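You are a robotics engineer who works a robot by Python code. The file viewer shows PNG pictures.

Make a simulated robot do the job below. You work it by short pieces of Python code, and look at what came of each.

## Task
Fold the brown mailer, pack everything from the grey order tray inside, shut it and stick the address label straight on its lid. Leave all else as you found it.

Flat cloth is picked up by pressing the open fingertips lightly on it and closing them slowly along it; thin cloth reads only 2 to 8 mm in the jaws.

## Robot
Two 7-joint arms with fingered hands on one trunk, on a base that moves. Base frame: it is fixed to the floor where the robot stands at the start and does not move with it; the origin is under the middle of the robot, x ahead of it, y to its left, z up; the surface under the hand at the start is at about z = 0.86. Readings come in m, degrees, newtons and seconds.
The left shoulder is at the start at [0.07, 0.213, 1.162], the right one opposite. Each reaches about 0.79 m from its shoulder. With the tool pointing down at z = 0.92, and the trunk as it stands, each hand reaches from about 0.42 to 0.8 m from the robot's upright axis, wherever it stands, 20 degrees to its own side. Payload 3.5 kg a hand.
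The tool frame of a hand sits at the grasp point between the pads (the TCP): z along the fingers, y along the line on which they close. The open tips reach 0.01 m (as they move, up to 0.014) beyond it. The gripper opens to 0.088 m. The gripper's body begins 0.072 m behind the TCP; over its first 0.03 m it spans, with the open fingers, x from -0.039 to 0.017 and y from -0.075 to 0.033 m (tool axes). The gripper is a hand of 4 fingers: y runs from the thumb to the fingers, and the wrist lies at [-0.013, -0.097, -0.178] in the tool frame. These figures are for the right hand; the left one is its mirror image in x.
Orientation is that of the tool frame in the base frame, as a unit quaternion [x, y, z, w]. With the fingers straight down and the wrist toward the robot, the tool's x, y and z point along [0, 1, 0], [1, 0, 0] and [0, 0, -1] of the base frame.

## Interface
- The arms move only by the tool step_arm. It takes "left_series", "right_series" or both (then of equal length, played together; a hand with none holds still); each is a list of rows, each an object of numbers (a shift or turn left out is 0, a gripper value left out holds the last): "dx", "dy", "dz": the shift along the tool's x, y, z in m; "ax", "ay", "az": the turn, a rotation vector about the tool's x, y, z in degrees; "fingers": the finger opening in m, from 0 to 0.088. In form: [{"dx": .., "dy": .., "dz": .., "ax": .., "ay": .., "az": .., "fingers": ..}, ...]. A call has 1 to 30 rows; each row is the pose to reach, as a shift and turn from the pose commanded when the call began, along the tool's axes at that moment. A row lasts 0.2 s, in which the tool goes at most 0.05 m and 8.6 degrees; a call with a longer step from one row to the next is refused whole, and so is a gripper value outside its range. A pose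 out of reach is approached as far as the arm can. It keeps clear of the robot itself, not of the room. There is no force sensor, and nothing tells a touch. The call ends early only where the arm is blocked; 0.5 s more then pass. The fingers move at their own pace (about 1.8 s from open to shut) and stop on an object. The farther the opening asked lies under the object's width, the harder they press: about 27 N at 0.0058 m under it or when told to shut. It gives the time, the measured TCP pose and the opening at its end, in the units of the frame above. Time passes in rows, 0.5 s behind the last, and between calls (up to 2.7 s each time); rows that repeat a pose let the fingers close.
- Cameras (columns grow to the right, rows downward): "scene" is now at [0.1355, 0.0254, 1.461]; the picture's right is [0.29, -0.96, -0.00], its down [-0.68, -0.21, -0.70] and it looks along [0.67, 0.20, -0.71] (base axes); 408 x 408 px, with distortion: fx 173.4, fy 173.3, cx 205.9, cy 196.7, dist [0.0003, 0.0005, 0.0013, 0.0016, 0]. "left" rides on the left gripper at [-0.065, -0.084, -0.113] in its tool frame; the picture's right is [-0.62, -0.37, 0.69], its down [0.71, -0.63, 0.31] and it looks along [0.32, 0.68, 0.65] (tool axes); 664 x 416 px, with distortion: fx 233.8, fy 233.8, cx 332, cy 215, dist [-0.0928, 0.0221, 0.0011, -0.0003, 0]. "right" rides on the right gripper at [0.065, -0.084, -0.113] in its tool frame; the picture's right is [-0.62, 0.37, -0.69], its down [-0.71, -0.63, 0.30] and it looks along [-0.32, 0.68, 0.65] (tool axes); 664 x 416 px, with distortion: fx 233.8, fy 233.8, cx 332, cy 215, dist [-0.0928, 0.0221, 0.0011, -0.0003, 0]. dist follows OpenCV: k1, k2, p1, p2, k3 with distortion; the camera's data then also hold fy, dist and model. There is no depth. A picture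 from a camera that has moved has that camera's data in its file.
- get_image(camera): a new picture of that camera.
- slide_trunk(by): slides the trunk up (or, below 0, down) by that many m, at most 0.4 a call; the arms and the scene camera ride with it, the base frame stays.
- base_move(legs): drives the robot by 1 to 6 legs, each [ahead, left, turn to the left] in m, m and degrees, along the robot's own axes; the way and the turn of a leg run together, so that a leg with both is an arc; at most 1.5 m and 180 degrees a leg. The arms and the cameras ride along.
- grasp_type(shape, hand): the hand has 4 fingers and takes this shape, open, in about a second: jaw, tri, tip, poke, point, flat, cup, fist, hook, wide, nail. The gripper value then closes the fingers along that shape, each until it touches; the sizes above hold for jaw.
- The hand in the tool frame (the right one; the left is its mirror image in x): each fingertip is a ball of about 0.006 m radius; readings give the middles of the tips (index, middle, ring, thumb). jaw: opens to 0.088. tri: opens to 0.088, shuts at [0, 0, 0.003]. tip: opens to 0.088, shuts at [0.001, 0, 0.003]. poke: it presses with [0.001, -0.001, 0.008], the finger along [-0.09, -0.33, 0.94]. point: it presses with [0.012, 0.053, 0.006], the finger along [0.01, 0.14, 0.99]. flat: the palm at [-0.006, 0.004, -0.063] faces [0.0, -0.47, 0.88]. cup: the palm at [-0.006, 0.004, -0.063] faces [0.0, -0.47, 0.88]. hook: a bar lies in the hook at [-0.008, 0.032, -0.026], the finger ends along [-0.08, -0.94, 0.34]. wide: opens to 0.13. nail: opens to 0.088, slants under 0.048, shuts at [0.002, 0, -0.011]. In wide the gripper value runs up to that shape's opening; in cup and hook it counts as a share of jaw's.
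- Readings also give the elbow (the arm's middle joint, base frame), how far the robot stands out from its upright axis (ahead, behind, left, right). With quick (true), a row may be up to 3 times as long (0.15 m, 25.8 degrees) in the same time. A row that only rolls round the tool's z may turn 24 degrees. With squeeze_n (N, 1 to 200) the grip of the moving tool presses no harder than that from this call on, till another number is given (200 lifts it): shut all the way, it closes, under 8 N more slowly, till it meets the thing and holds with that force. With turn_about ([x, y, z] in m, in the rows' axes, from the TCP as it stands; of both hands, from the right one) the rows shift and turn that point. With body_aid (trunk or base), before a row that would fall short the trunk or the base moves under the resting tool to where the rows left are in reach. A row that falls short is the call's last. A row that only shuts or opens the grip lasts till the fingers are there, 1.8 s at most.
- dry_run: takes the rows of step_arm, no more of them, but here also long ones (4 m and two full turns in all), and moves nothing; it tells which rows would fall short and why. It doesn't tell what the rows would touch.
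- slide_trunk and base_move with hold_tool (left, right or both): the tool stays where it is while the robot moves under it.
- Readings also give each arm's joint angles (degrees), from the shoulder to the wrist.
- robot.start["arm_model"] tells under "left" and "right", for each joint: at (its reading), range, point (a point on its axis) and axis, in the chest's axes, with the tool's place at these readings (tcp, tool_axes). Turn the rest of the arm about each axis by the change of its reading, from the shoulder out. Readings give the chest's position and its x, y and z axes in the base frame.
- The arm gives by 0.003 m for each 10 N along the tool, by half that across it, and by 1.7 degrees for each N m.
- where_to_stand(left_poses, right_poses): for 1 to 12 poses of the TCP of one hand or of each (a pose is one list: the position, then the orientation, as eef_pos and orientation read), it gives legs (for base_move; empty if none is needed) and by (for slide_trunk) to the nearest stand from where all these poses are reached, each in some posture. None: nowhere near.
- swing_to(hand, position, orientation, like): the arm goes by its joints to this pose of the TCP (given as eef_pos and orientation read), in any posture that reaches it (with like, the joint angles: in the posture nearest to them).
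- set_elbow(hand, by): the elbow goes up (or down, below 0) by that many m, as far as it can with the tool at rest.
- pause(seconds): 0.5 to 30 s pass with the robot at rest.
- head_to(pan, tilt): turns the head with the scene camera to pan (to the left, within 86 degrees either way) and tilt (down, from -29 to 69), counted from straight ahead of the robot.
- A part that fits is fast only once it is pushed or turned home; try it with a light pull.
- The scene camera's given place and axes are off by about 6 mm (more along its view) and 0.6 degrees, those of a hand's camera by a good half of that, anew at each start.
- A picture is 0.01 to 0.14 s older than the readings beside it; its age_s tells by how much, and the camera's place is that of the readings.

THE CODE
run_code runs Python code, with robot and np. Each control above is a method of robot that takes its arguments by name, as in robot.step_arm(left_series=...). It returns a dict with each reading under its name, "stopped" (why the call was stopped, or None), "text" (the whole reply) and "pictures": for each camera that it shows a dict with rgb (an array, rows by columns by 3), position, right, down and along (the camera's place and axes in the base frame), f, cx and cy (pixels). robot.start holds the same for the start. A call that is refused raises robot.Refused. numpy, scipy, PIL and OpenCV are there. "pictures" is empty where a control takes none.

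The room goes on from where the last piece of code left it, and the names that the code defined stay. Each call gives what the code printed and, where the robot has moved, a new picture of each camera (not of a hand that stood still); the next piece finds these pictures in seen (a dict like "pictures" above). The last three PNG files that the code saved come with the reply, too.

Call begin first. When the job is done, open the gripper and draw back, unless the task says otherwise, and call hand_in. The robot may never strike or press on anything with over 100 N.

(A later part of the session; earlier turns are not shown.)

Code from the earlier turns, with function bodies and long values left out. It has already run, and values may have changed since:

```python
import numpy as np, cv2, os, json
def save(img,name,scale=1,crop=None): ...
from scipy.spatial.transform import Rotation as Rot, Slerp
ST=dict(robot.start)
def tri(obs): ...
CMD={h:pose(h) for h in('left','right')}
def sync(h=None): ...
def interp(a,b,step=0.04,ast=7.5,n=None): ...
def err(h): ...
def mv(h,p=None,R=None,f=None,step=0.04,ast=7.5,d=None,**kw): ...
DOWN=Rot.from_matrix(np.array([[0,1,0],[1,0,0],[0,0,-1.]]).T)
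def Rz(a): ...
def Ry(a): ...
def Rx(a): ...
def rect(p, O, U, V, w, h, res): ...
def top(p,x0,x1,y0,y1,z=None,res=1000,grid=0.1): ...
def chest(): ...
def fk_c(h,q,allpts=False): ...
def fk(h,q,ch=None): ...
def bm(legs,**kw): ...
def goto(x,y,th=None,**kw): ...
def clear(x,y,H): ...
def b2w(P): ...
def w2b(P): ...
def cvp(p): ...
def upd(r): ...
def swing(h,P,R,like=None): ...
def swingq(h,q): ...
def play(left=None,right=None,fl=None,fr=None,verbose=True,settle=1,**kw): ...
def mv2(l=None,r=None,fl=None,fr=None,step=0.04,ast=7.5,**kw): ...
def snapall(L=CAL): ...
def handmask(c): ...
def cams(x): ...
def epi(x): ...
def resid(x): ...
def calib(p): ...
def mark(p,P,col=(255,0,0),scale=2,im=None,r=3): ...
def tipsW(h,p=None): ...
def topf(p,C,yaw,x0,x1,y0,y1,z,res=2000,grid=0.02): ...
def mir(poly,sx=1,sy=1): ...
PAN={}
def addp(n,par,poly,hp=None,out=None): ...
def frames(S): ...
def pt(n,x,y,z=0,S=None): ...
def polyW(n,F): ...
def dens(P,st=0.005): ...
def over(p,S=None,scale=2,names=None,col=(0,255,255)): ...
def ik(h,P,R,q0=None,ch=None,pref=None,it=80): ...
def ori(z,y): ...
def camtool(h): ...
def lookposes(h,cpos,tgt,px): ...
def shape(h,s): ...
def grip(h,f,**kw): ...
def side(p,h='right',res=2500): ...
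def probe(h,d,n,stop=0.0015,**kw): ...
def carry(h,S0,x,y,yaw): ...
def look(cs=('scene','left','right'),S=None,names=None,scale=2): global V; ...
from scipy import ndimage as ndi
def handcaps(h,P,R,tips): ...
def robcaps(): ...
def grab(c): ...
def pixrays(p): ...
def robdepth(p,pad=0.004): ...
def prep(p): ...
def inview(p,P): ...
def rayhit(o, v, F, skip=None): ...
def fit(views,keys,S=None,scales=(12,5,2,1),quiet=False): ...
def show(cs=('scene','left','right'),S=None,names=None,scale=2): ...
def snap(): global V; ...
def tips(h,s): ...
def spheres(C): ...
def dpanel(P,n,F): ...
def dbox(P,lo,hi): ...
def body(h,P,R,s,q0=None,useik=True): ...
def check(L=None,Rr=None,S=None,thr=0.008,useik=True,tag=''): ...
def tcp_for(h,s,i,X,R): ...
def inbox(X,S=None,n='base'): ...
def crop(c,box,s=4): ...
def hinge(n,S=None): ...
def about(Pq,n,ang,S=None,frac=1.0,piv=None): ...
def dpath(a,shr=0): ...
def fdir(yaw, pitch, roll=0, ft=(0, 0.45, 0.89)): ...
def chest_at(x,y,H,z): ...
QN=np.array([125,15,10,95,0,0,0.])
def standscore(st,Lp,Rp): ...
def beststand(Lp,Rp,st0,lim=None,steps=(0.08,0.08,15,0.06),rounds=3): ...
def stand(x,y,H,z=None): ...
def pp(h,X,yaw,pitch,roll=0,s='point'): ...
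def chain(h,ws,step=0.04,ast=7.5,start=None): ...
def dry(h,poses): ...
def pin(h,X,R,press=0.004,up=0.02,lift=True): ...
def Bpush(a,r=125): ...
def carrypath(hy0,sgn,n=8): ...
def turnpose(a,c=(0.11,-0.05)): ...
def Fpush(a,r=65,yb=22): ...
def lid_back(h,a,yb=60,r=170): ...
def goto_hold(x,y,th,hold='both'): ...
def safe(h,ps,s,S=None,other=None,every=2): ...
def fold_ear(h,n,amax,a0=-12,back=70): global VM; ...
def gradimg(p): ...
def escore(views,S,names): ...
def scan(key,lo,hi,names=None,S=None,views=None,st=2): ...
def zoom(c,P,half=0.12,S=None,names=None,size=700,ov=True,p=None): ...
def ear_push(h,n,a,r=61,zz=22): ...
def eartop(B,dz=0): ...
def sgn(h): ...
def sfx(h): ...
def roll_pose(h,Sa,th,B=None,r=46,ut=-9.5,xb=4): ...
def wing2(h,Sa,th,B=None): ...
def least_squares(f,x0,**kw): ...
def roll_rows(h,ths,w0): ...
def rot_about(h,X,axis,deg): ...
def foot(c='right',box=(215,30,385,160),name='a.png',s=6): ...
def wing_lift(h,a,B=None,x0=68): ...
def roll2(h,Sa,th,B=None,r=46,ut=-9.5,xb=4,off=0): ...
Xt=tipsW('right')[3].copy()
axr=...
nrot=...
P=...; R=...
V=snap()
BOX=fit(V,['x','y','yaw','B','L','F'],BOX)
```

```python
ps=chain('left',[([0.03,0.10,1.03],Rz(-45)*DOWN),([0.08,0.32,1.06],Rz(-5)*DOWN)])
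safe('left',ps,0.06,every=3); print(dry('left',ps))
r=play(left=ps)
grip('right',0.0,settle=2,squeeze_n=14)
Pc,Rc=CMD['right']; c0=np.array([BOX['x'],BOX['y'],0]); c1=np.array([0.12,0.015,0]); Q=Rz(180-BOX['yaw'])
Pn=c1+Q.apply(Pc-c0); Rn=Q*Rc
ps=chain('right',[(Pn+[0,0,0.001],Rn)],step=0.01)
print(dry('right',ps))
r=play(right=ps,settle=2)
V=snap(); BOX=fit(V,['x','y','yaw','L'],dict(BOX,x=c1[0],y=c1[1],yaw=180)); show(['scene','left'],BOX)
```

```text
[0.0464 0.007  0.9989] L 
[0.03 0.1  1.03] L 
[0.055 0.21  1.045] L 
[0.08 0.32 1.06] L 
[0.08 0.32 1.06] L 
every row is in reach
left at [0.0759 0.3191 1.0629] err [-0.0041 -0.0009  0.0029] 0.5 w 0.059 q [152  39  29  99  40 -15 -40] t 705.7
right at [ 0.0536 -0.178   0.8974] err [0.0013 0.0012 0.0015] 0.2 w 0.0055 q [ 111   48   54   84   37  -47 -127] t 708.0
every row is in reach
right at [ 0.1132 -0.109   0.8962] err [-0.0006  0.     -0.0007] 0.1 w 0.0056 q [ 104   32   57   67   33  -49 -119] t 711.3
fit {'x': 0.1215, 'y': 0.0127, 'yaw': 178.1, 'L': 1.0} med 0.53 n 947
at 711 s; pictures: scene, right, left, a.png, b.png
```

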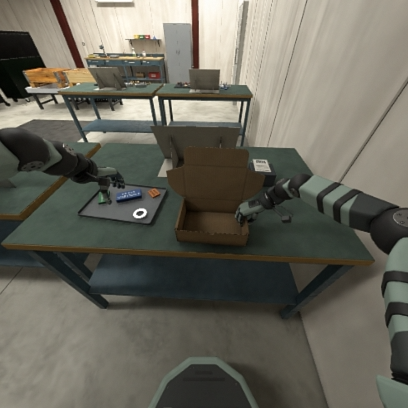

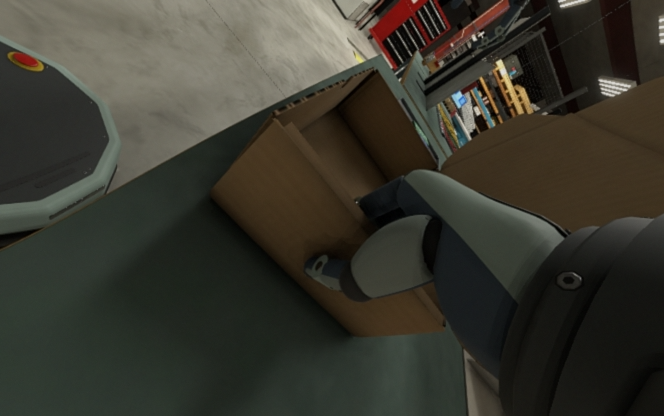

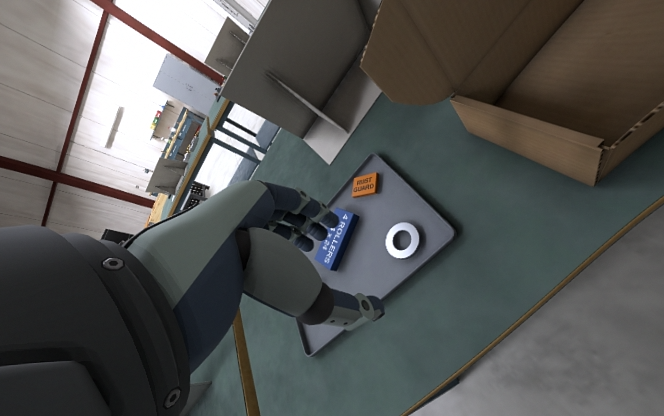

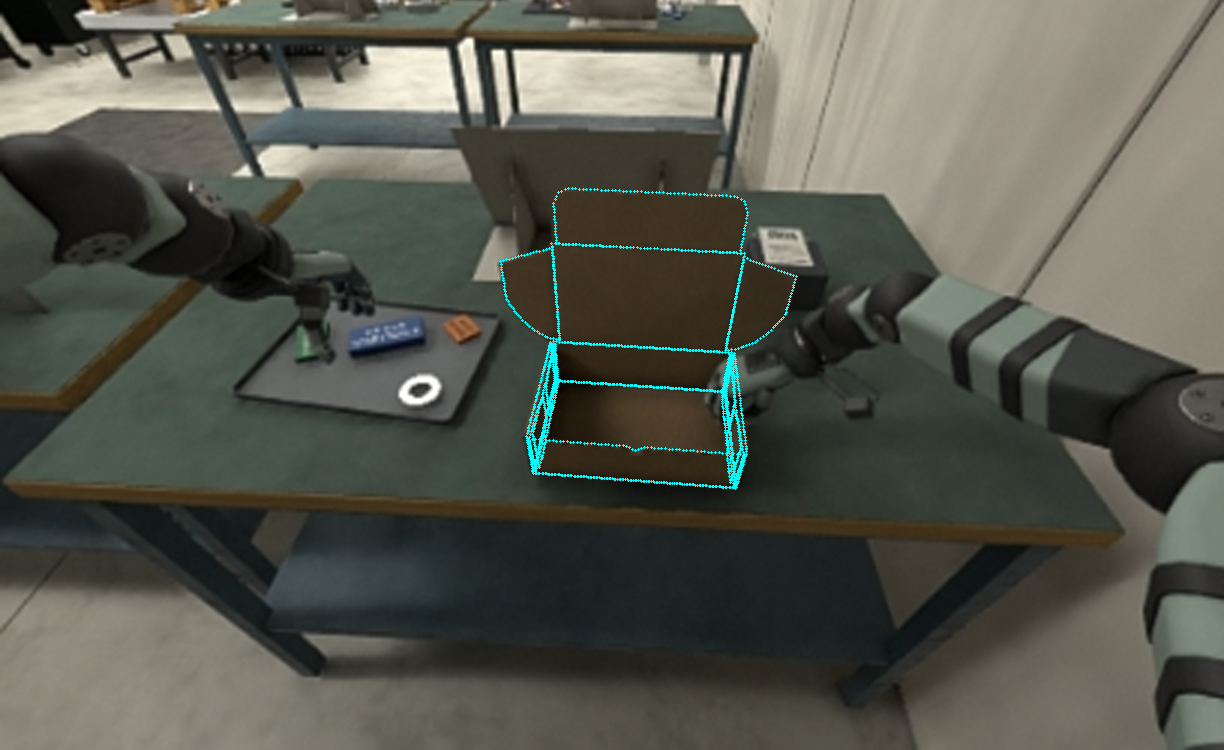

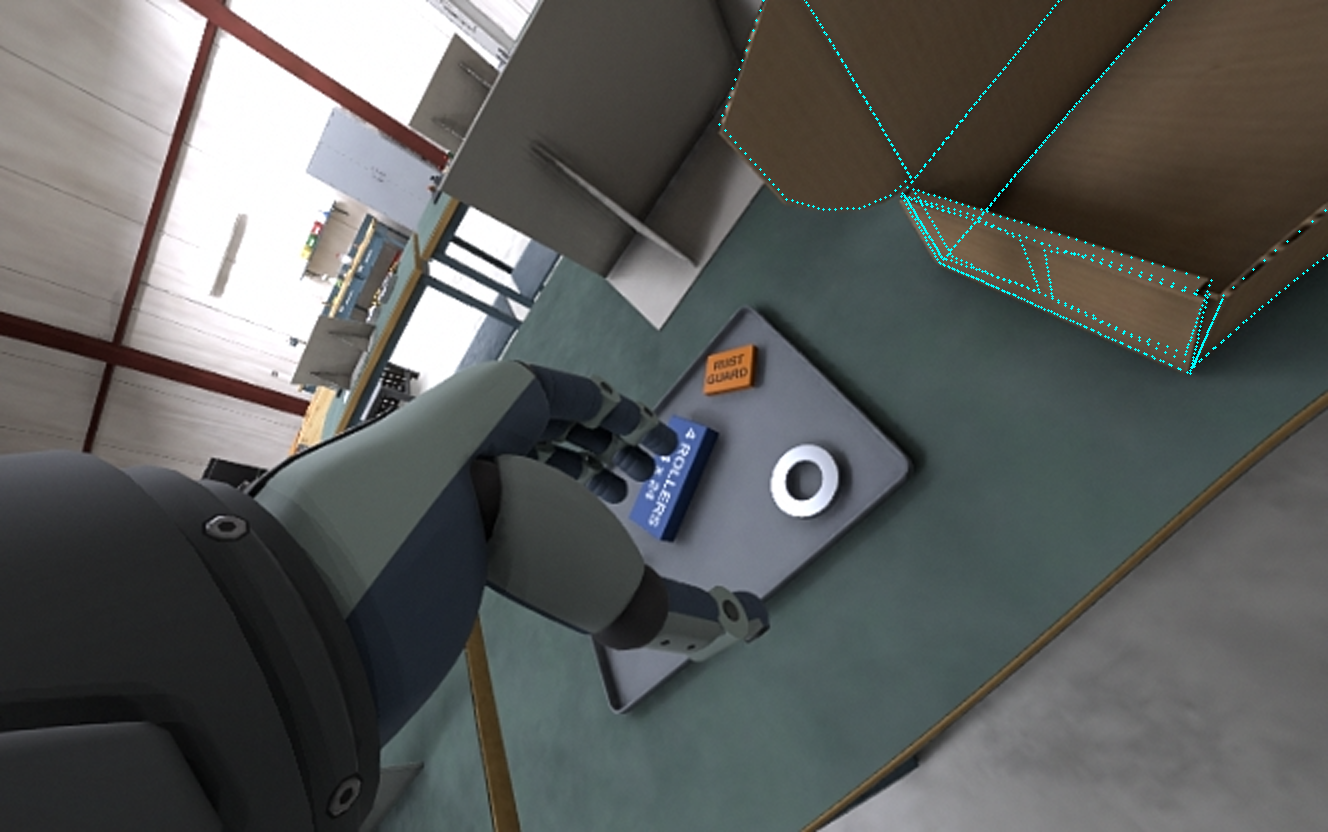

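```python
P,R=rot_about('right',[BOX['x'],BOX['y'],0.9],[0,0,1],2.0); mv('right',P,R,verbose=False)
grip('right',0.04,settle=2,squeeze_n=200)
mv('right',d=[0,0,0.075],verbose=False)
mv('right',[-0.0,-0.20,1.02],Rz(45)*DOWN)
VT=[V['left']]
r=goto(-0.40,0.20,3); sync()
print(CMD['left'][0],CMD['right'][0])
V=snap(); BOX=fit(V,['x','y','yaw','L'],dict(BOX,yaw=180)); show(['scene'],BOX); VT.append(V['left'])
save(top(V['left'],0.08,0.44,0.2,0.66,0.87,2400,0.05),'b.png')
```

```text
right at [ 0.1178 -0.1085  0.8959] err [-0.0002  0.0007 -0.001 ] 0.3 w 0.0401 q [ 104   30   56   64   32  -53 -121] t 713.9
right at [-0.0001 -0.1992  1.0221] err [-0.0001  0.0008  0.0021] 0.4 w 0.0401 q [133  67  67 118  60 -15 -74] t 717.1
base [np.float64(-0.4041), np.float64(0.1989), 2.2] None [] [0.621, 0.265, 0.467, 0.546] 719.3
[0.1428 0.5063 1.0634] [ 0.0661 -0.0141  1.0218]
fit {'x': 0.123, 'y': 0.0091, 'yaw': 179.0, 'L': 0.9} med 0.61 n 826
at 719 s; pictures: scene, right, left, a.png, b.png
```

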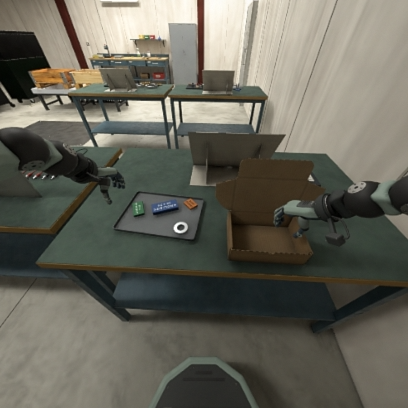

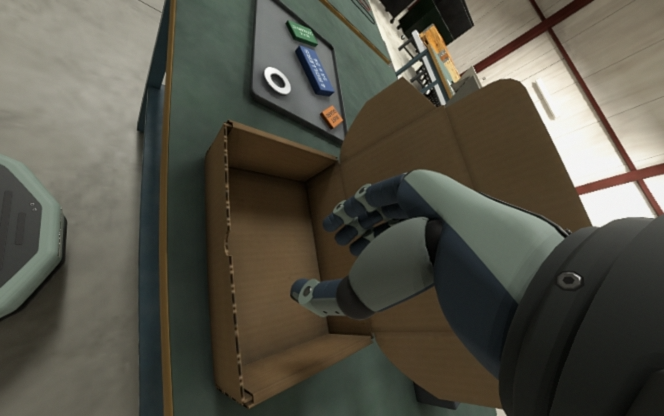

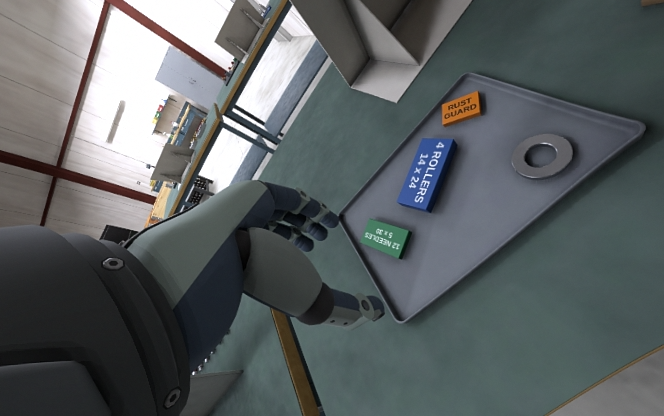

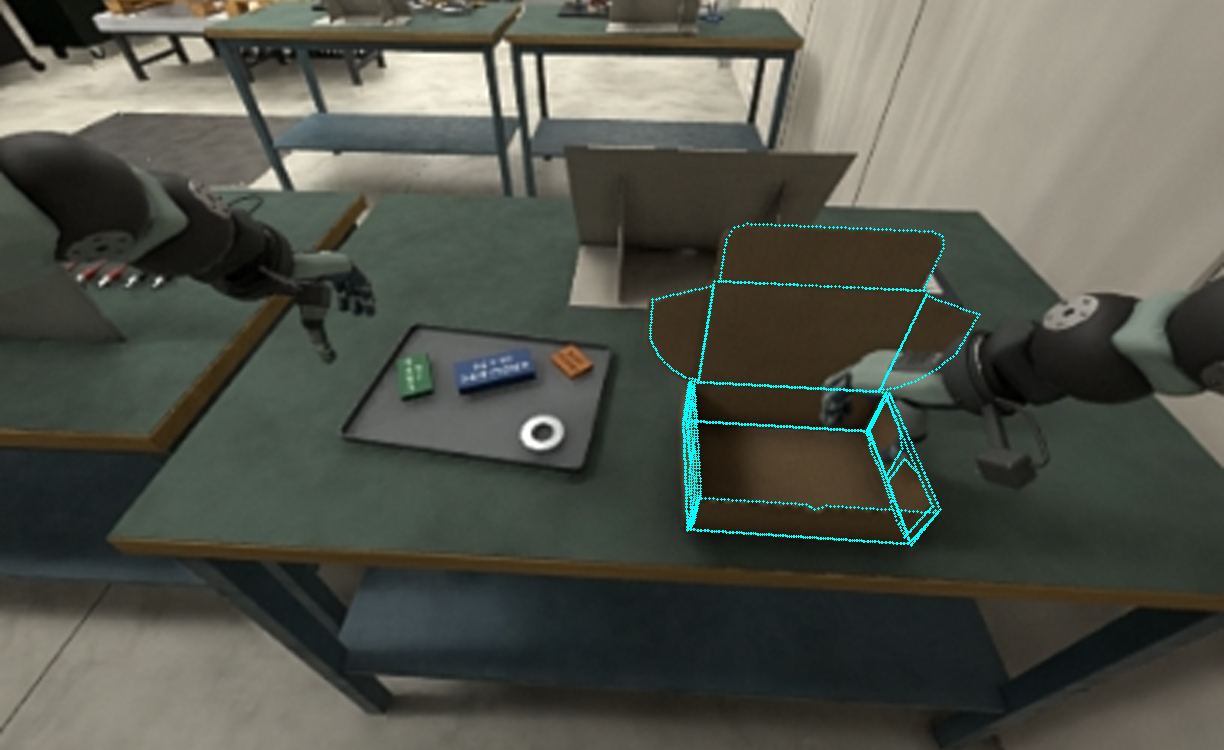

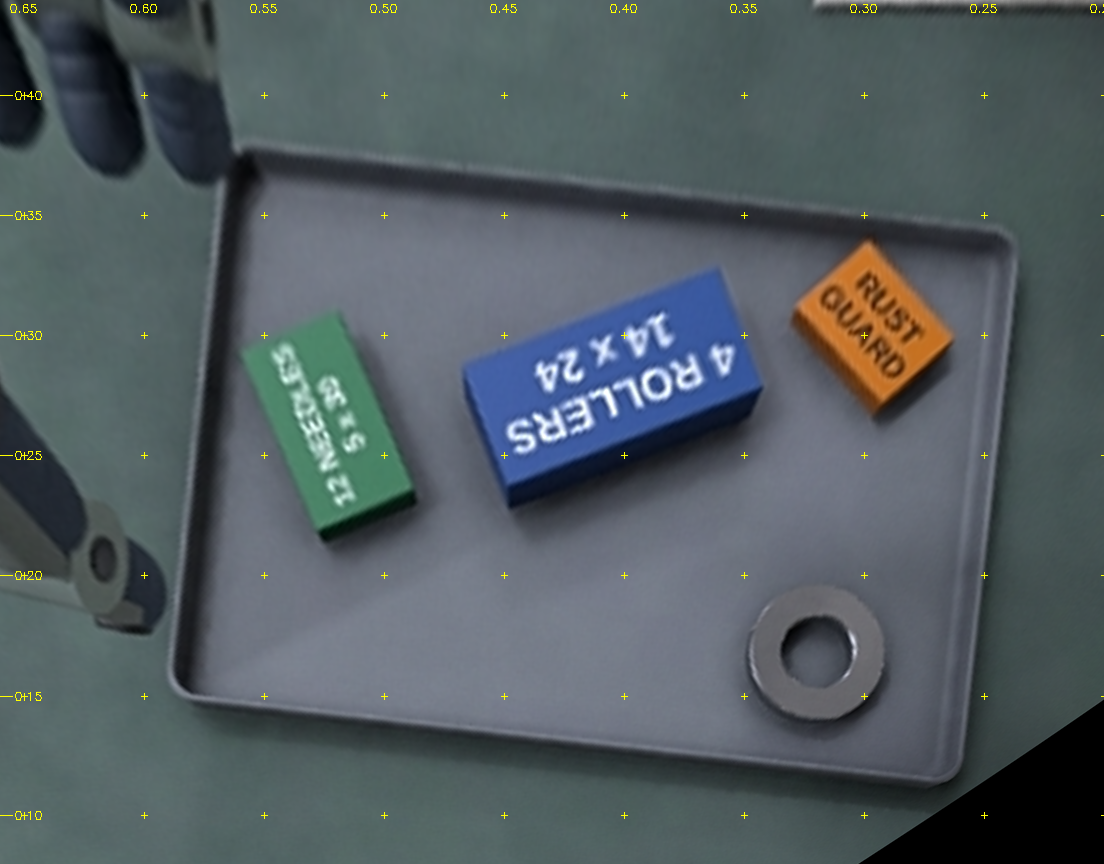

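```python
VT=[V['left']]
mv('right',[-0.02,-0.16,1.04],Rz(30)*DOWN,verbose=False)
mv('left',[0.24,0.56,1.0],Rz(-15)*DOWN,settle=3); VT.append(grab('left'))
mv('left',[0.20,0.40,1.0],Rz(-15)*DOWN,settle=3); VT.append(grab('left'))
def ncc(a,b):
    a=a-a.mean(); b=b-b.mean(); return (a*b).sum()/np.sqrt((a*a).sum()*(b*b).sum()+1e-9)
IT0={'ring':(0.168,0.32,0.027),'orange':(0.305,0.296,0.016),'blue':(0.283,0.405,0.025),'green':(0.264,0.523,0.016)}
for n,(x,y,hh) in IT0.items():
    out=[]
    for i,j in [(0,1),(0,2),(1,2)]:
        zs=np.arange(0.860,0.895,0.0005)
        sc=[ncc(*[top(VT[k],x-hh,x+hh,y-hh,y+hh,z,2000,0).astype(float).mean(2) for k in (i,j)]) for z in zs]
        out.append((round(zs[int(np.argmax(sc))],4),round(max(sc),2)))
    print(n,out)
save(top(VT[1],0.08,0.44,0.2,0.66,0.875,2400,0.05),'a.png'); save(top(VT[2],0.08,0.44,0.2,0.66,0.875,2400,0.05),'b.png')
```

```text
left at [0.2408 0.559  0.9988] err [ 0.0008 -0.001  -0.0012] 0.2 w 0.059 q [127  34  29  64  24 -31 -57] t 725.4
left at [0.1972 0.3977 1.0019] err [-0.0028 -0.0023  0.0019] 0.2 w 0.059 q [134  26  38  90  32 -12 -39] t 727.1
ring [(np.float64(0.8845), np.float64(0.26)), (np.float64(0.875), np.float64(0.82)), (np.float64(0.895), np.float64(0.48))]
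orange [(np.float64(0.8715), np.float64(0.74)), (np.float64(0.895), np.float64(0.78)), (np.float64(0.873), np.float64(0.94))]
blue [(np.float64(0.88), np.float64(0.68)), (np.float64(0.8855), np.float64(0.83)), (np.float64(0.882), np.float64(0.97))]
green [(np.float64(0.8725), np.float64(0.56)), (np.float64(0.8775), np.float64(0.57)), (np.float64(0.875), np.float64(0.6))]
at 727 s; pictures: scene, right, left, a.png, b.png
```

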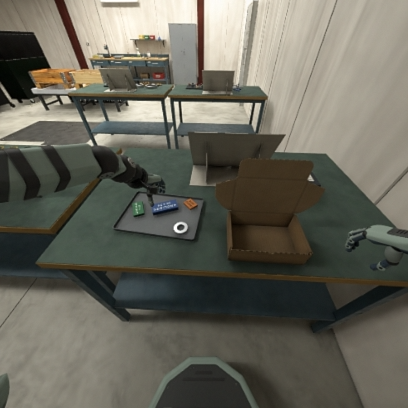

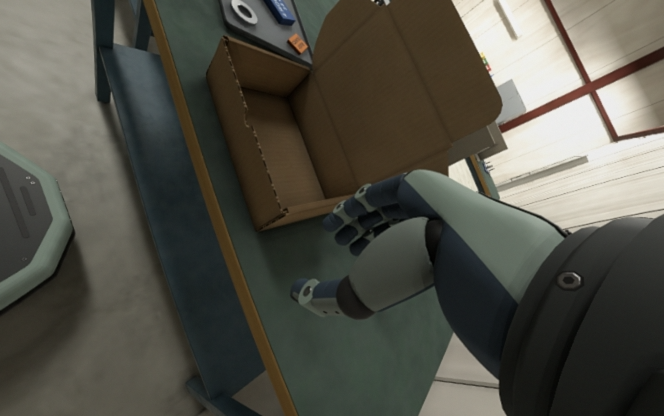

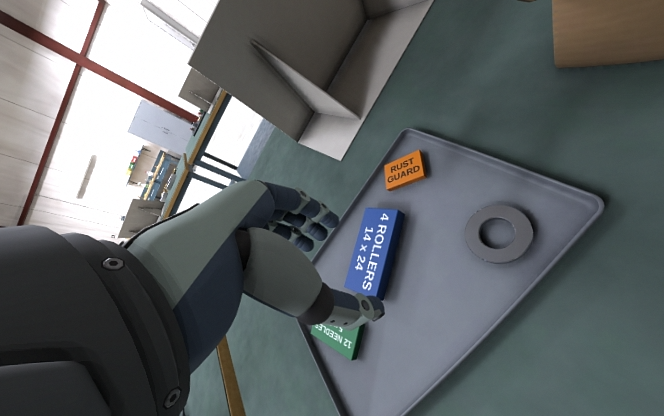

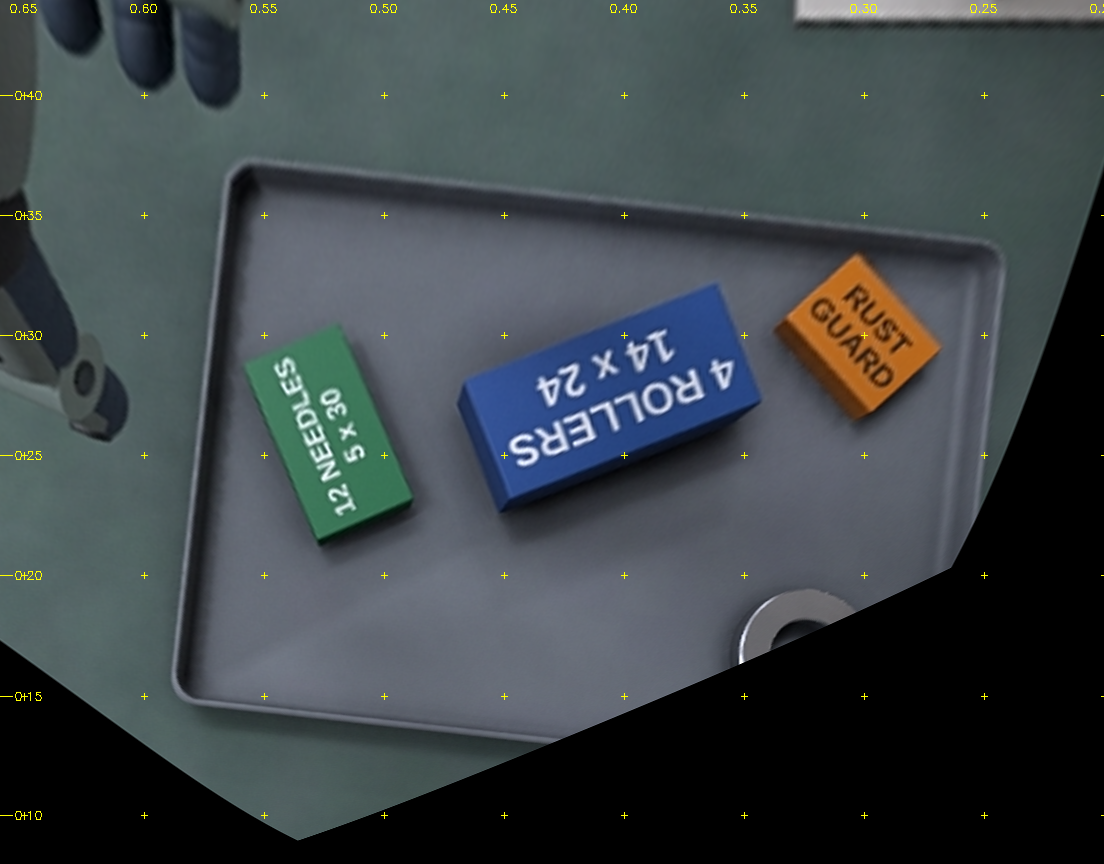

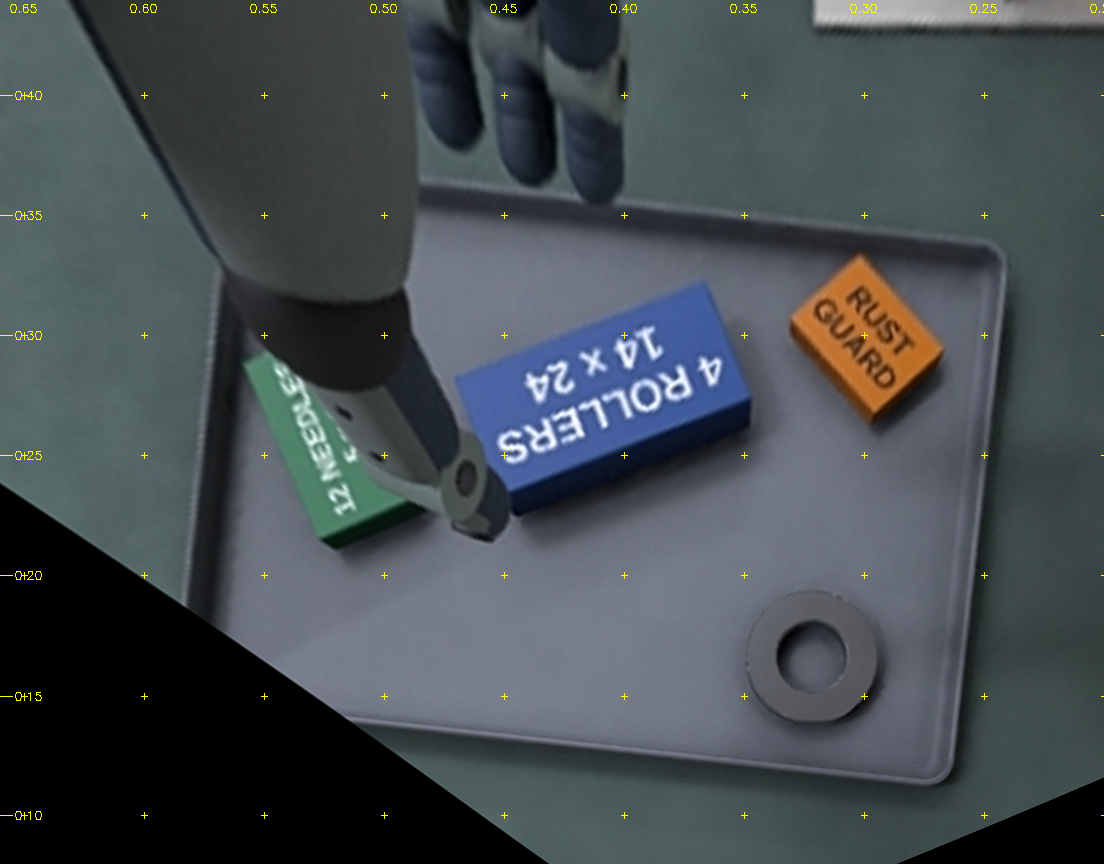

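```python
def segrect(p,n,z,x,y,hh=0.075,res=3000):
    im=top(p,x-hh,x+hh,y-hh,y+hh,z,res,0); hsv=cv2.cvtColor(im,cv2.COLOR_RGB2HSV).astype(int)
    H,S_,Vv=hsv[...,0],hsv[...,1],hsv[...,2]
    m={'blue':(abs(H-110)<10)&(S_>110),'green':(abs(H-72)<12)&(S_>85),'orange':(abs(H-14)<9)&(S_>130)}[n]
    lab,k=ndi.label(ndi.binary_closing(m,iterations=2)); m=lab==np.bincount(lab[lab>0]).argmax()
    m&=Vv>0.8*np.percentile(Vv[m],60)
    m=ndi.binary_opening(ndi.binary_fill_holes(ndi.binary_closing(m,iterations=3)),iterations=4)
    v,u=np.nonzero(m); P=np.c_[x+hh-(v+.5)/res,y+hh-(u+.5)/res]
    (cx,cy),(a,b),an=cv2.minAreaRect((P*1000).astype(np.float32))
    if a>b: a,b,an=b,a,an+90
    an=(an+90)%180-90
    return np.array([cx/1000,cy/1000,a,b,an])
ZI={'blue':0.882,'green':0.876,'orange':0.873,'ring':0.873}
for n in ['blue','green','orange']:
    for p in VT: print(n,np.round(segrect(p,n,ZI[n],*IT0[n][:2]),4))
def PB(xb,yb,z): P=pt('base',xb,yb); P[2]=z; return P
Lp_=[(np.array([0.272,0.405,0.876]),Rz(20)*DOWN),(PB(-22,42,0.878),DOWN),(PB(-22,42,1.0),DOWN),(PB(-25,-58,0.876),Rz(-10)*DOWN),(np.array([0.26,0.523,0.98]),Rz(-67)*DOWN),(np.array([0.26,0.523,0.873]),Rz(-67)*DOWN),(np.array([0.303,0.297,0.873]),Rz(-48)*DOWN),(PB(36,-40,0.874),Rz(-80)*DOWN),(PB(36,45,0.874),Rz(-70)*DOWN),(np.array([0.166,0.32,0.873]),Rz(-60)*DOWN)]
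st,b=beststand(Lp_,[],(-0.32,0.13,-5,1.11),lim=lambda t:t[0]<-0.30); print(st,b)
```

```text
blue [  0.2743   0.4065  51.2207 110.4485  21.2796]
blue [  0.2735   0.408   51.4073 110.5885  21.3706]
blue [  0.2733   0.4073  50.3861 109.065   21.3808]
green [  0.2602   0.5219  42.9411  77.8983 -66.9745]
green [  0.2596   0.5233  43.3809  78.5223 -67.1263]
green [  0.251    0.5326  33.3931  81.8088 -49.4972]
orange [  0.3033   0.2969  39.7511  53.2598 -48.3665]
orange [  0.3028   0.2983  39.6366  53.3695 -48.1449]
orange [  0.3025   0.2983  39.5697  52.8583 -47.9508]
[ -0.32   0.05 -16.25   1.11] 7.582387597706824
at 727 s; pictures: none, as the robot has not moved
```

```python
def margins(h,ps,st):
    ch=chest_at(*st); q=QN.copy(); out=[]
    for P,R in ps:
        q,e,m=ik(h,P,R,q,ch,it=70); out.append(round(m-2000*e))
    return out
for st in [(-0.32,0.05,-16,1.11),(-0.32,0.10,-12,1.11),(-0.32,0.10,-20,1.11),(-0.33,0.15,-20,1.11),(-0.32,0.08,-10,1.16),(-0.32,0.12,-20,1.16),(-0.32,0.08,-18,1.06)]:
    print(st,margins('left',Lp_,st))
print(ST['robot x, y, heading'],ST['stands out'],ST['right_elbow'],CMD['right'][0])
```

```text
(-0.32, 0.05, -16, 1.11) [25, 16, 24, 13, 23, 28, 48, 14, 19, 21]
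(-0.32, 0.1, -12, 1.11) [31, 10, 14, 24, 34, 49, 50, 22, 30, 29]
(-0.32, 0.1, -20, 1.11) [24, 14, 20, 16, 23, 28, 46, 15, 23, 20]
(-0.33, 0.15, -20, 1.11) [27, 10, 13, 26, 20, 35, 47, 22, 33, 25]
(-0.32, 0.08, -10, 1.16) [41, 10, 15, 26, 40, 36, 58, 24, 31, 35]
(-0.32, 0.12, -20, 1.16) [34, 12, 17, 22, 16, 41, 41, 19, 28, 19]
(-0.32, 0.08, -18, 1.06) [18, 14, 20, 14, 22, 26, 37, 14, 21, 13]
[np.float64(-0.4042), np.float64(0.1989), 2.2] [0.672, 0.265, 0.405, 0.493] [-0.2235 -0.0667  1.4005] [-0.02 -0.16  1.04]
at 727 s; pictures: none, as the robot has not moved
```

```python
r=goto_hold(-0.32,0.07,-13,hold='left'); sync(); print(CMD['left'][0],CMD['right'][0],ST['right_elbow'])
mv('left',[0.235,0.43,1.0],Rz(10)*DOWN,f=0.068,settle=3)
V=snap(); BOX=fit(V,['x','y','yaw','L'],BOX)
for n in ['blue','orange']: print(n,np.round(segrect(V['left'],n,ZI[n],*IT0[n][:2]),4))
save(top(V['left'],0.08,0.44,0.2,0.66,0.882,2000,0.05),'b.png'); show(['scene'],BOX)
```

```text
base [np.float64(-0.3202), np.float64(0.0745), -12.7] None [] [0.495, 0.265, 0.569, 0.492] 733.2
[0.1997 0.3969 1.003 ] [-0.0461 -0.3762  1.0384] [-0.2171 -0.2304  1.402 ]
left at [0.2346 0.4293 0.9985] err [-0.0004 -0.0007 -0.0015] 0.2 w 0.0667 q [158  79  39 106  76  11 -46] t 735.4
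fit {'x': 0.1235, 'y': 0.0104, 'yaw': 179.8, 'L': -0.5} med 0.52 n 671
blue [  0.2728   0.4071  50.8797 108.6236  21.0923]
orange [  0.3021   0.2978  39.5972  53.3863 -48.0448]
at 735 s; pictures: scene, right, left, b.png, a.png
```

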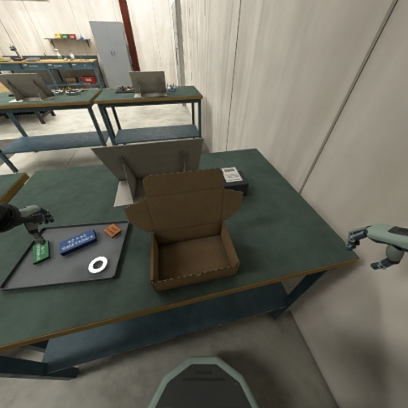

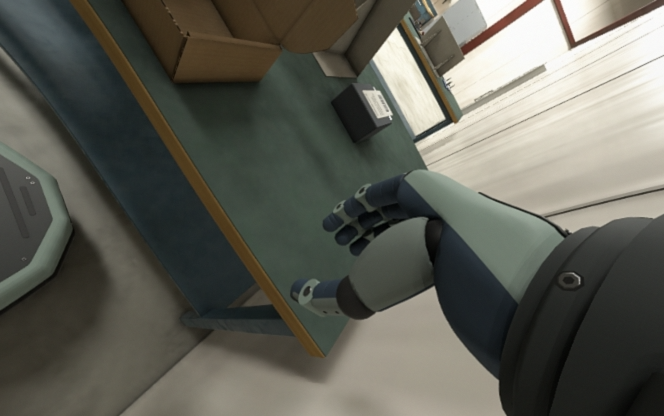

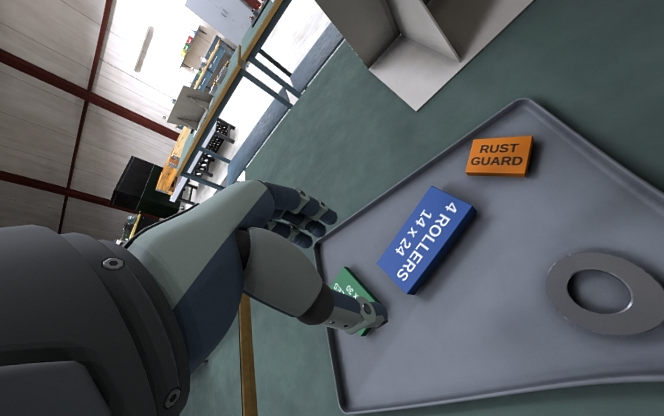

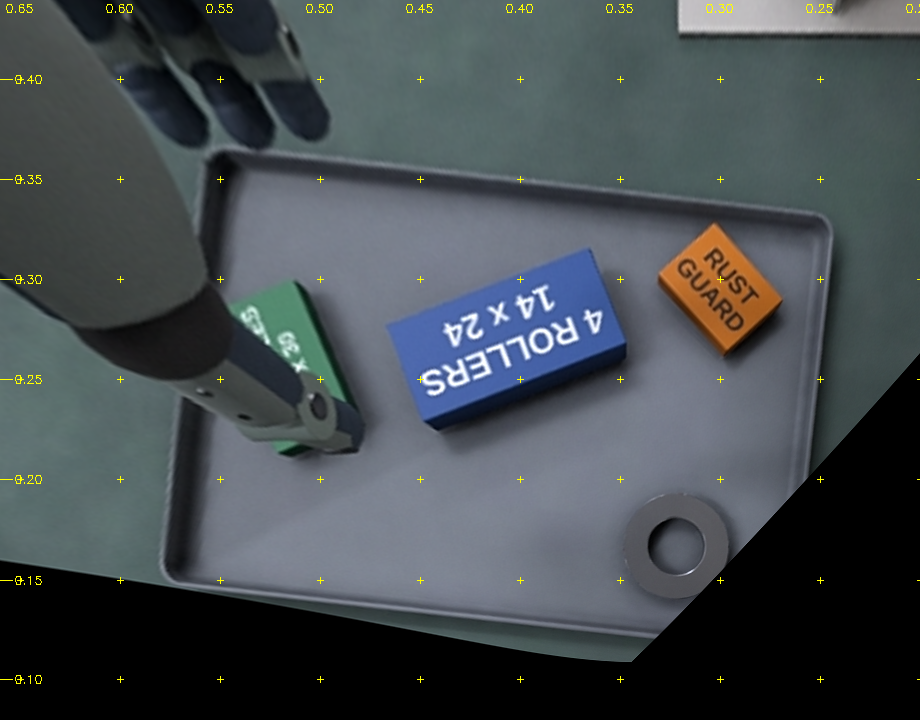

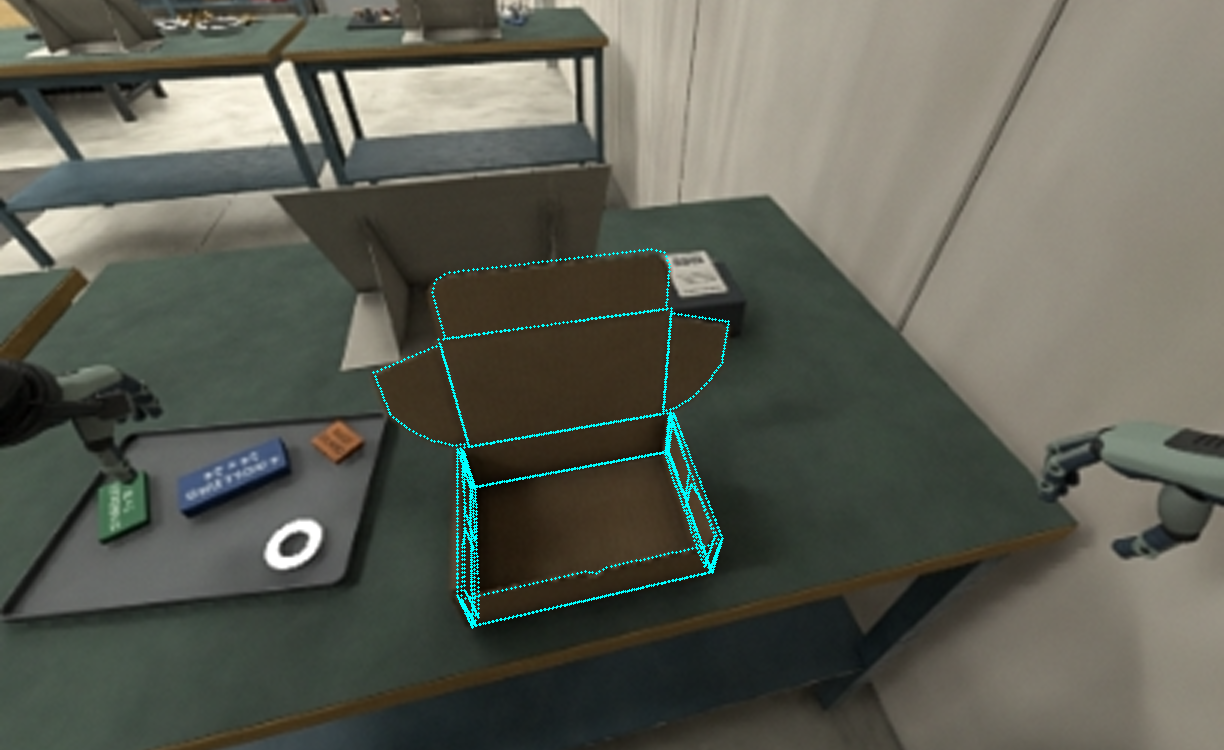

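```python
def godown(h,P,R,f,zh=0.925):
    P=np.array(P,float)
    mv(h,[P[0],P[1],zh],R,f=f,settle=3,verbose=False)
    e=err(h)[0]; print('hover err',e)
    r=mv(h,P,R,step=0.015,settle=2); return r
Rb=Rz(21.2)*DOWN; Pb=np.array([0.273,0.4073,0.8745])-Rb.apply([0.003,0,0])
godown('left',Pb,Rb,0.068)
V=snap(); save(V['left']['rgb'],'a.png',1.5)
grip('left',0.0,settle=3,squeeze_n=16); print(ST['left_fingertips'])
mv('left',d=[0,0,0.03],step=0.012,verbose=False)
mv('left',d=[0,0,0.05]); print(ST['left_fingertips'])
```

```text
hover err [-0.0017 -0.0025 -0.0018]
left at [0.2736 0.4032 0.8731] err [-0.0005 -0.0013 -0.0014] 0.2 w 0.0667 q [128  66  37 102  53  23 -27] t 738.4
left at [0.2741 0.4034 0.8734] err [-0.     -0.0011 -0.0011] 0.0 w 0.0452 q [128  66  37 102  53  23 -27] t 740.1
[[-0.0051, 0.028, 0.0026], [0.0094, 0.0293, 0.0032], [0.0227, 0.0297, 0.0002], [-0.0004, -0.0308, 0.0032]]
left at [0.2756 0.402  0.955 ] err [ 0.0015 -0.0025  0.0005] 0.0 w 0.0444 q [140  65  39 102  66  16 -27] t 742.2
[[-0.0051, 0.028, 0.0026], [0.01, 0.0274, 0.0031], [0.0235, 0.0283, -0.0003], [-0.0004, -0.0308, 0.0032]]
at 742 s; pictures: scene, left, a.png
```

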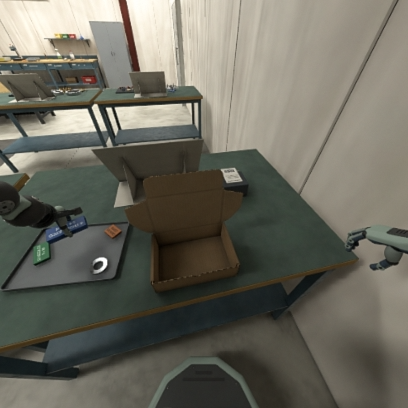

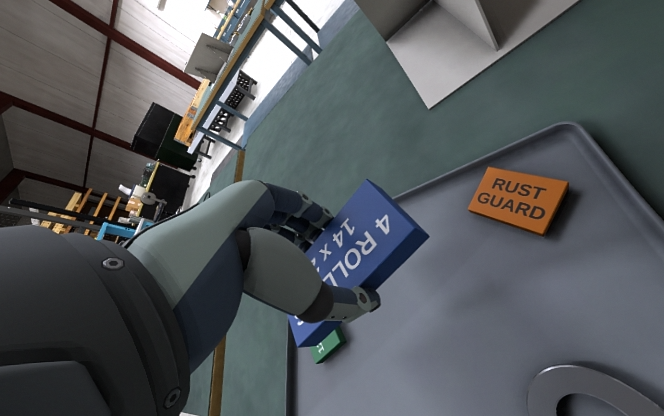

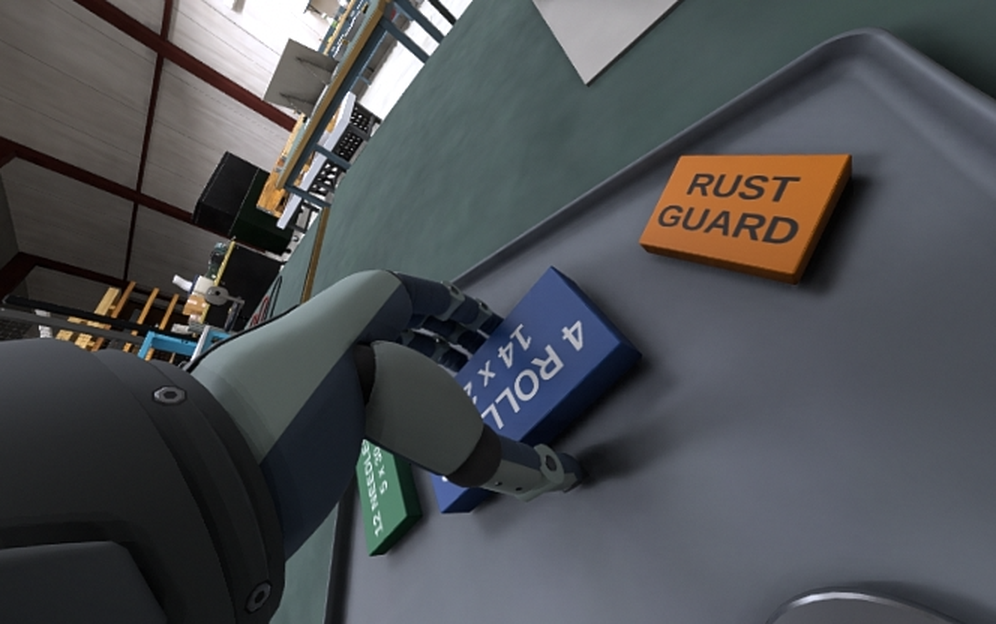

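```python
def carry(Pd,Rd,s,zc=0.985):
    P,R=CMD['left']
    ws=[([P[0],P[1],zc],R),([0.12,0.27,zc],Rot.from_rotvec(((Rd*R.inv()).as_rotvec())*0.6)*R),([min(Pd[0],0.115),Pd[1],zc],Rd),([Pd[0],Pd[1],zc-0.02],Rd)]
    ps=chain('left',ws,step=0.03); safe('left',ps+[(Pd,Rd)],s,every=4); print(dry('left',ps[:29]+[(Pd,Rd)]))
    return ps
Rd=Rz(BOX['yaw']-180-2)*DOWN; Pd=PB(-17,42,0.8745)-Rd.apply([0.003,0,0])
ps=carry(Pd,Rd,0.05)
r=play(left=ps,settle=3)
V=snap(); show(['scene','left'],BOX)
```

```text
[0.2741 0.4045 0.9698] L 
[0.208  0.3469 0.985 ] L 
[0.12  0.27  0.985] L 
[0.1182 0.1592 0.985 ] L 
[0.1164 0.0485 0.985 ] L 
[ 0.1276 -0.0346  0.975 ] L 
[ 0.1402 -0.0346  0.8745] L i2-base:3 m2-base:3 t2-base:3 i2-table:6 m2-table:6 t2-table:6
left hand would fall short: row 9, 10, 11 (row 9: joint 4 at its end (1 is at the shoulder); short by 0.013 m and 1.0 degrees; another posture of the arm reaches the last pose; with body_aid the robot looks for a place from which the rows are in reach)
MSG ['left hand out of reach, approached as far as the arm can: row 9 (row 9: joint 4 at its end (1 is at the shoulder); short by 0.011 m and 1.0 degrees)']
STOPPED: None
left err (array([-0.0084,  0.31  ,  0.0187]), np.float64(10.327077533978846))
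left at [0.1318 0.2754 0.9837] err [0. 0. 0.] 0.0 w 0.0437 q [150  60  48 144  81  10   7] t 744.4
at 744 s; pictures: scene, left, a.png, b.png
```

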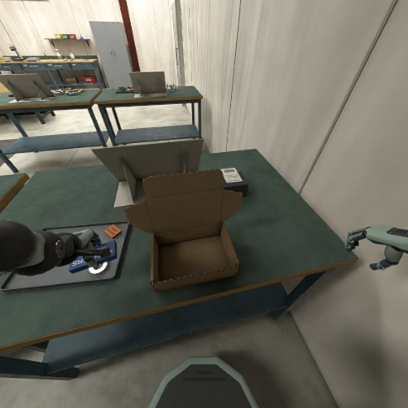

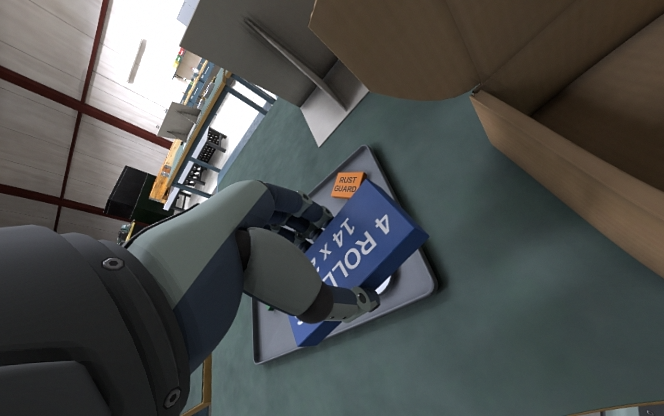

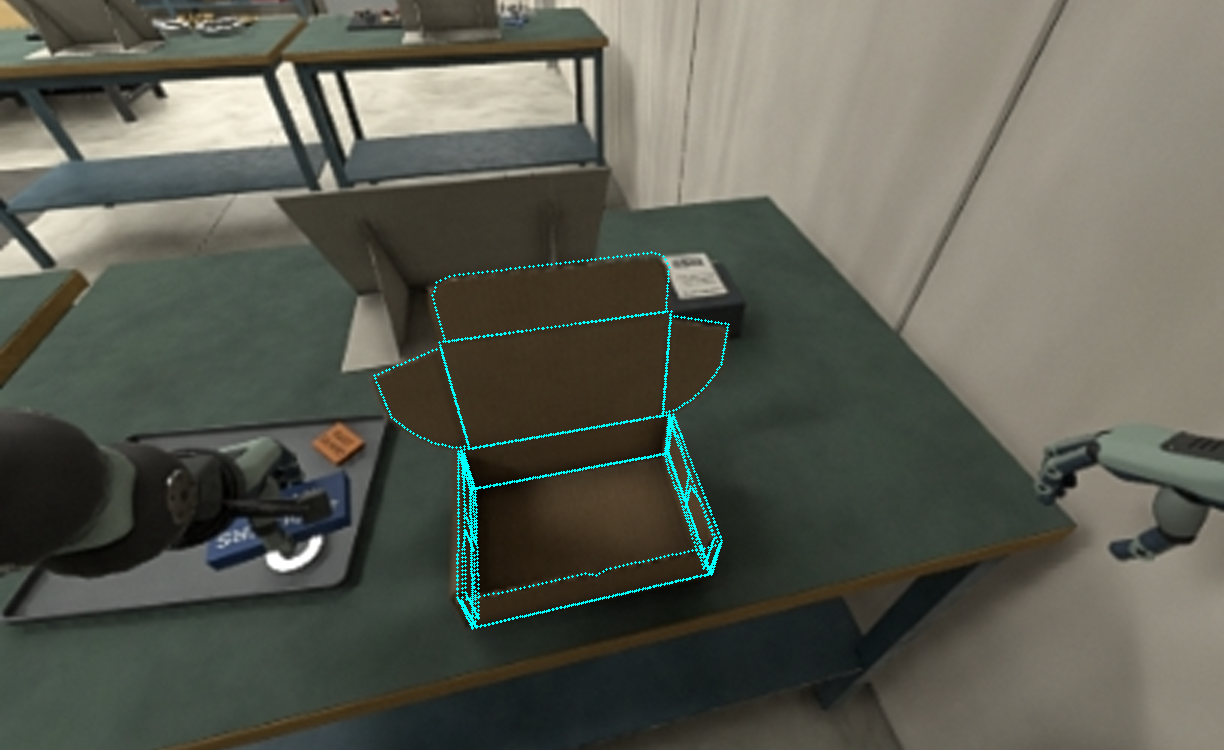

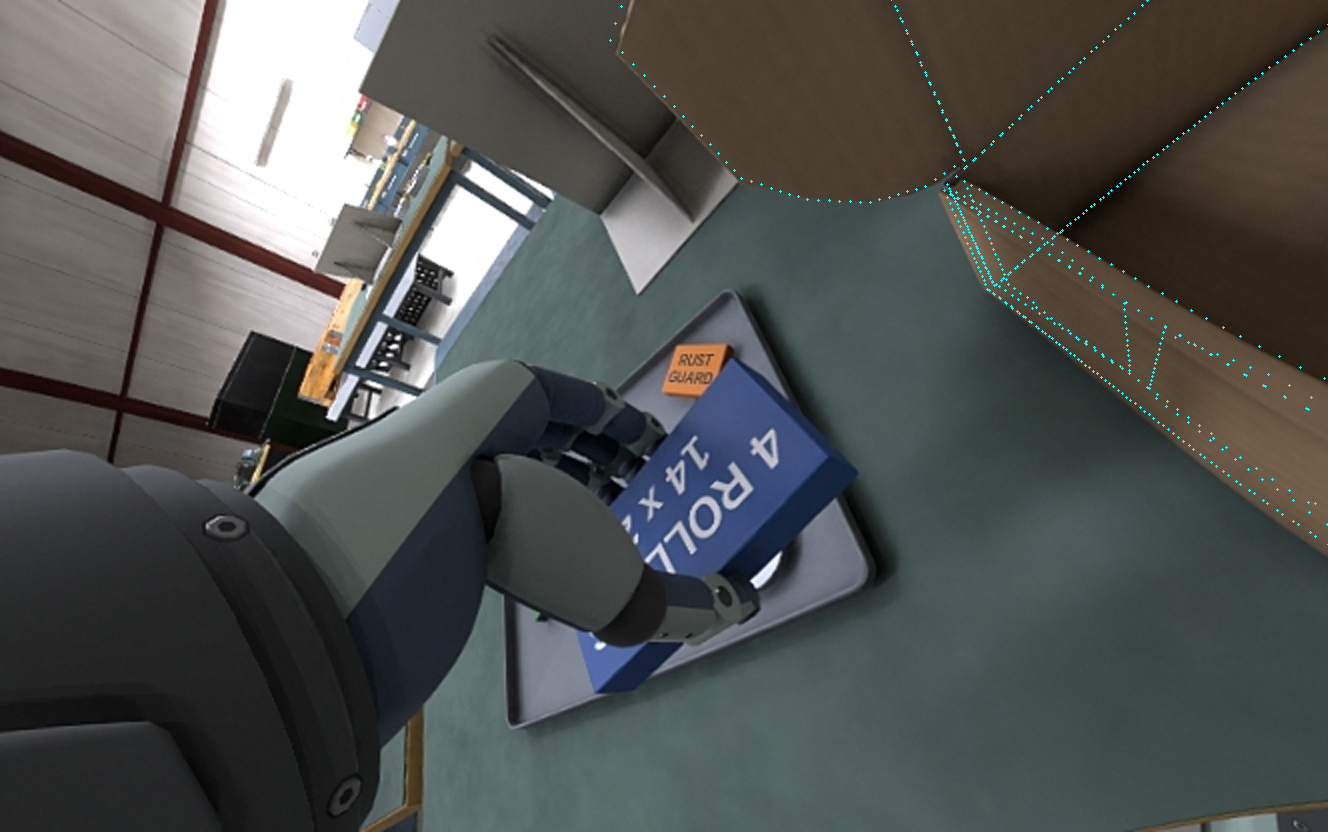

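```python
def okdry(h,ps):
    sub=ps if len(ps)<=30 else [ps[int(round(i))] for i in np.linspace(0,len(ps)-1,30)]
    t=dry(h,sub); print(t); return t.startswith('every row')
def carry(Pd,Rd,s,zc=0.985,ymid=-50):
    P,R=CMD['left']; Rm=Rz(ymid)*DOWN
    ws=[([P[0],P[1],zc],R),([0.135,0.275,zc],Rm),([0.125,max(Pd[1],0.12),zc],Rm),([min(Pd[0],0.125),Pd[1],zc],Rd),([Pd[0],Pd[1],zc-0.02],Rd)]
    ps=chain('left',ws,step=0.03); safe('left',ps+[(Pd,Rd)],s,every=4)
    return ps if okdry('left',ps+[(Pd,Rd)]) else None
ps=carry(Pd,Rd,0.05)
if ps:
    r=play(left=ps,settle=3)
    V=snap(); show(['scene','left'],BOX)
```

```text
[0.1318 0.2754 0.985 ] L 
[0.1334 0.2752 0.985 ] L 
[0.135 0.275 0.985] L 
[0.1283 0.1717 0.985 ] L 
[0.125  0.0758 0.985 ] L 
[ 0.125  -0.0125  0.985 ] L 
[ 0.1402 -0.0346  0.8745] L i2-base:3 m2-base:3 t2-base:3 i2-table:6 m2-table:6 t2-table:6
every row is in reach
left at [ 0.1359 -0.0341  0.9666] err [-0.0044  0.0006  0.0016] 0.6 w 0.0433 q [134  -4  61 109  66   0  29] t 750.6
at 751 s; pictures: scene, left, a.png, b.png
```

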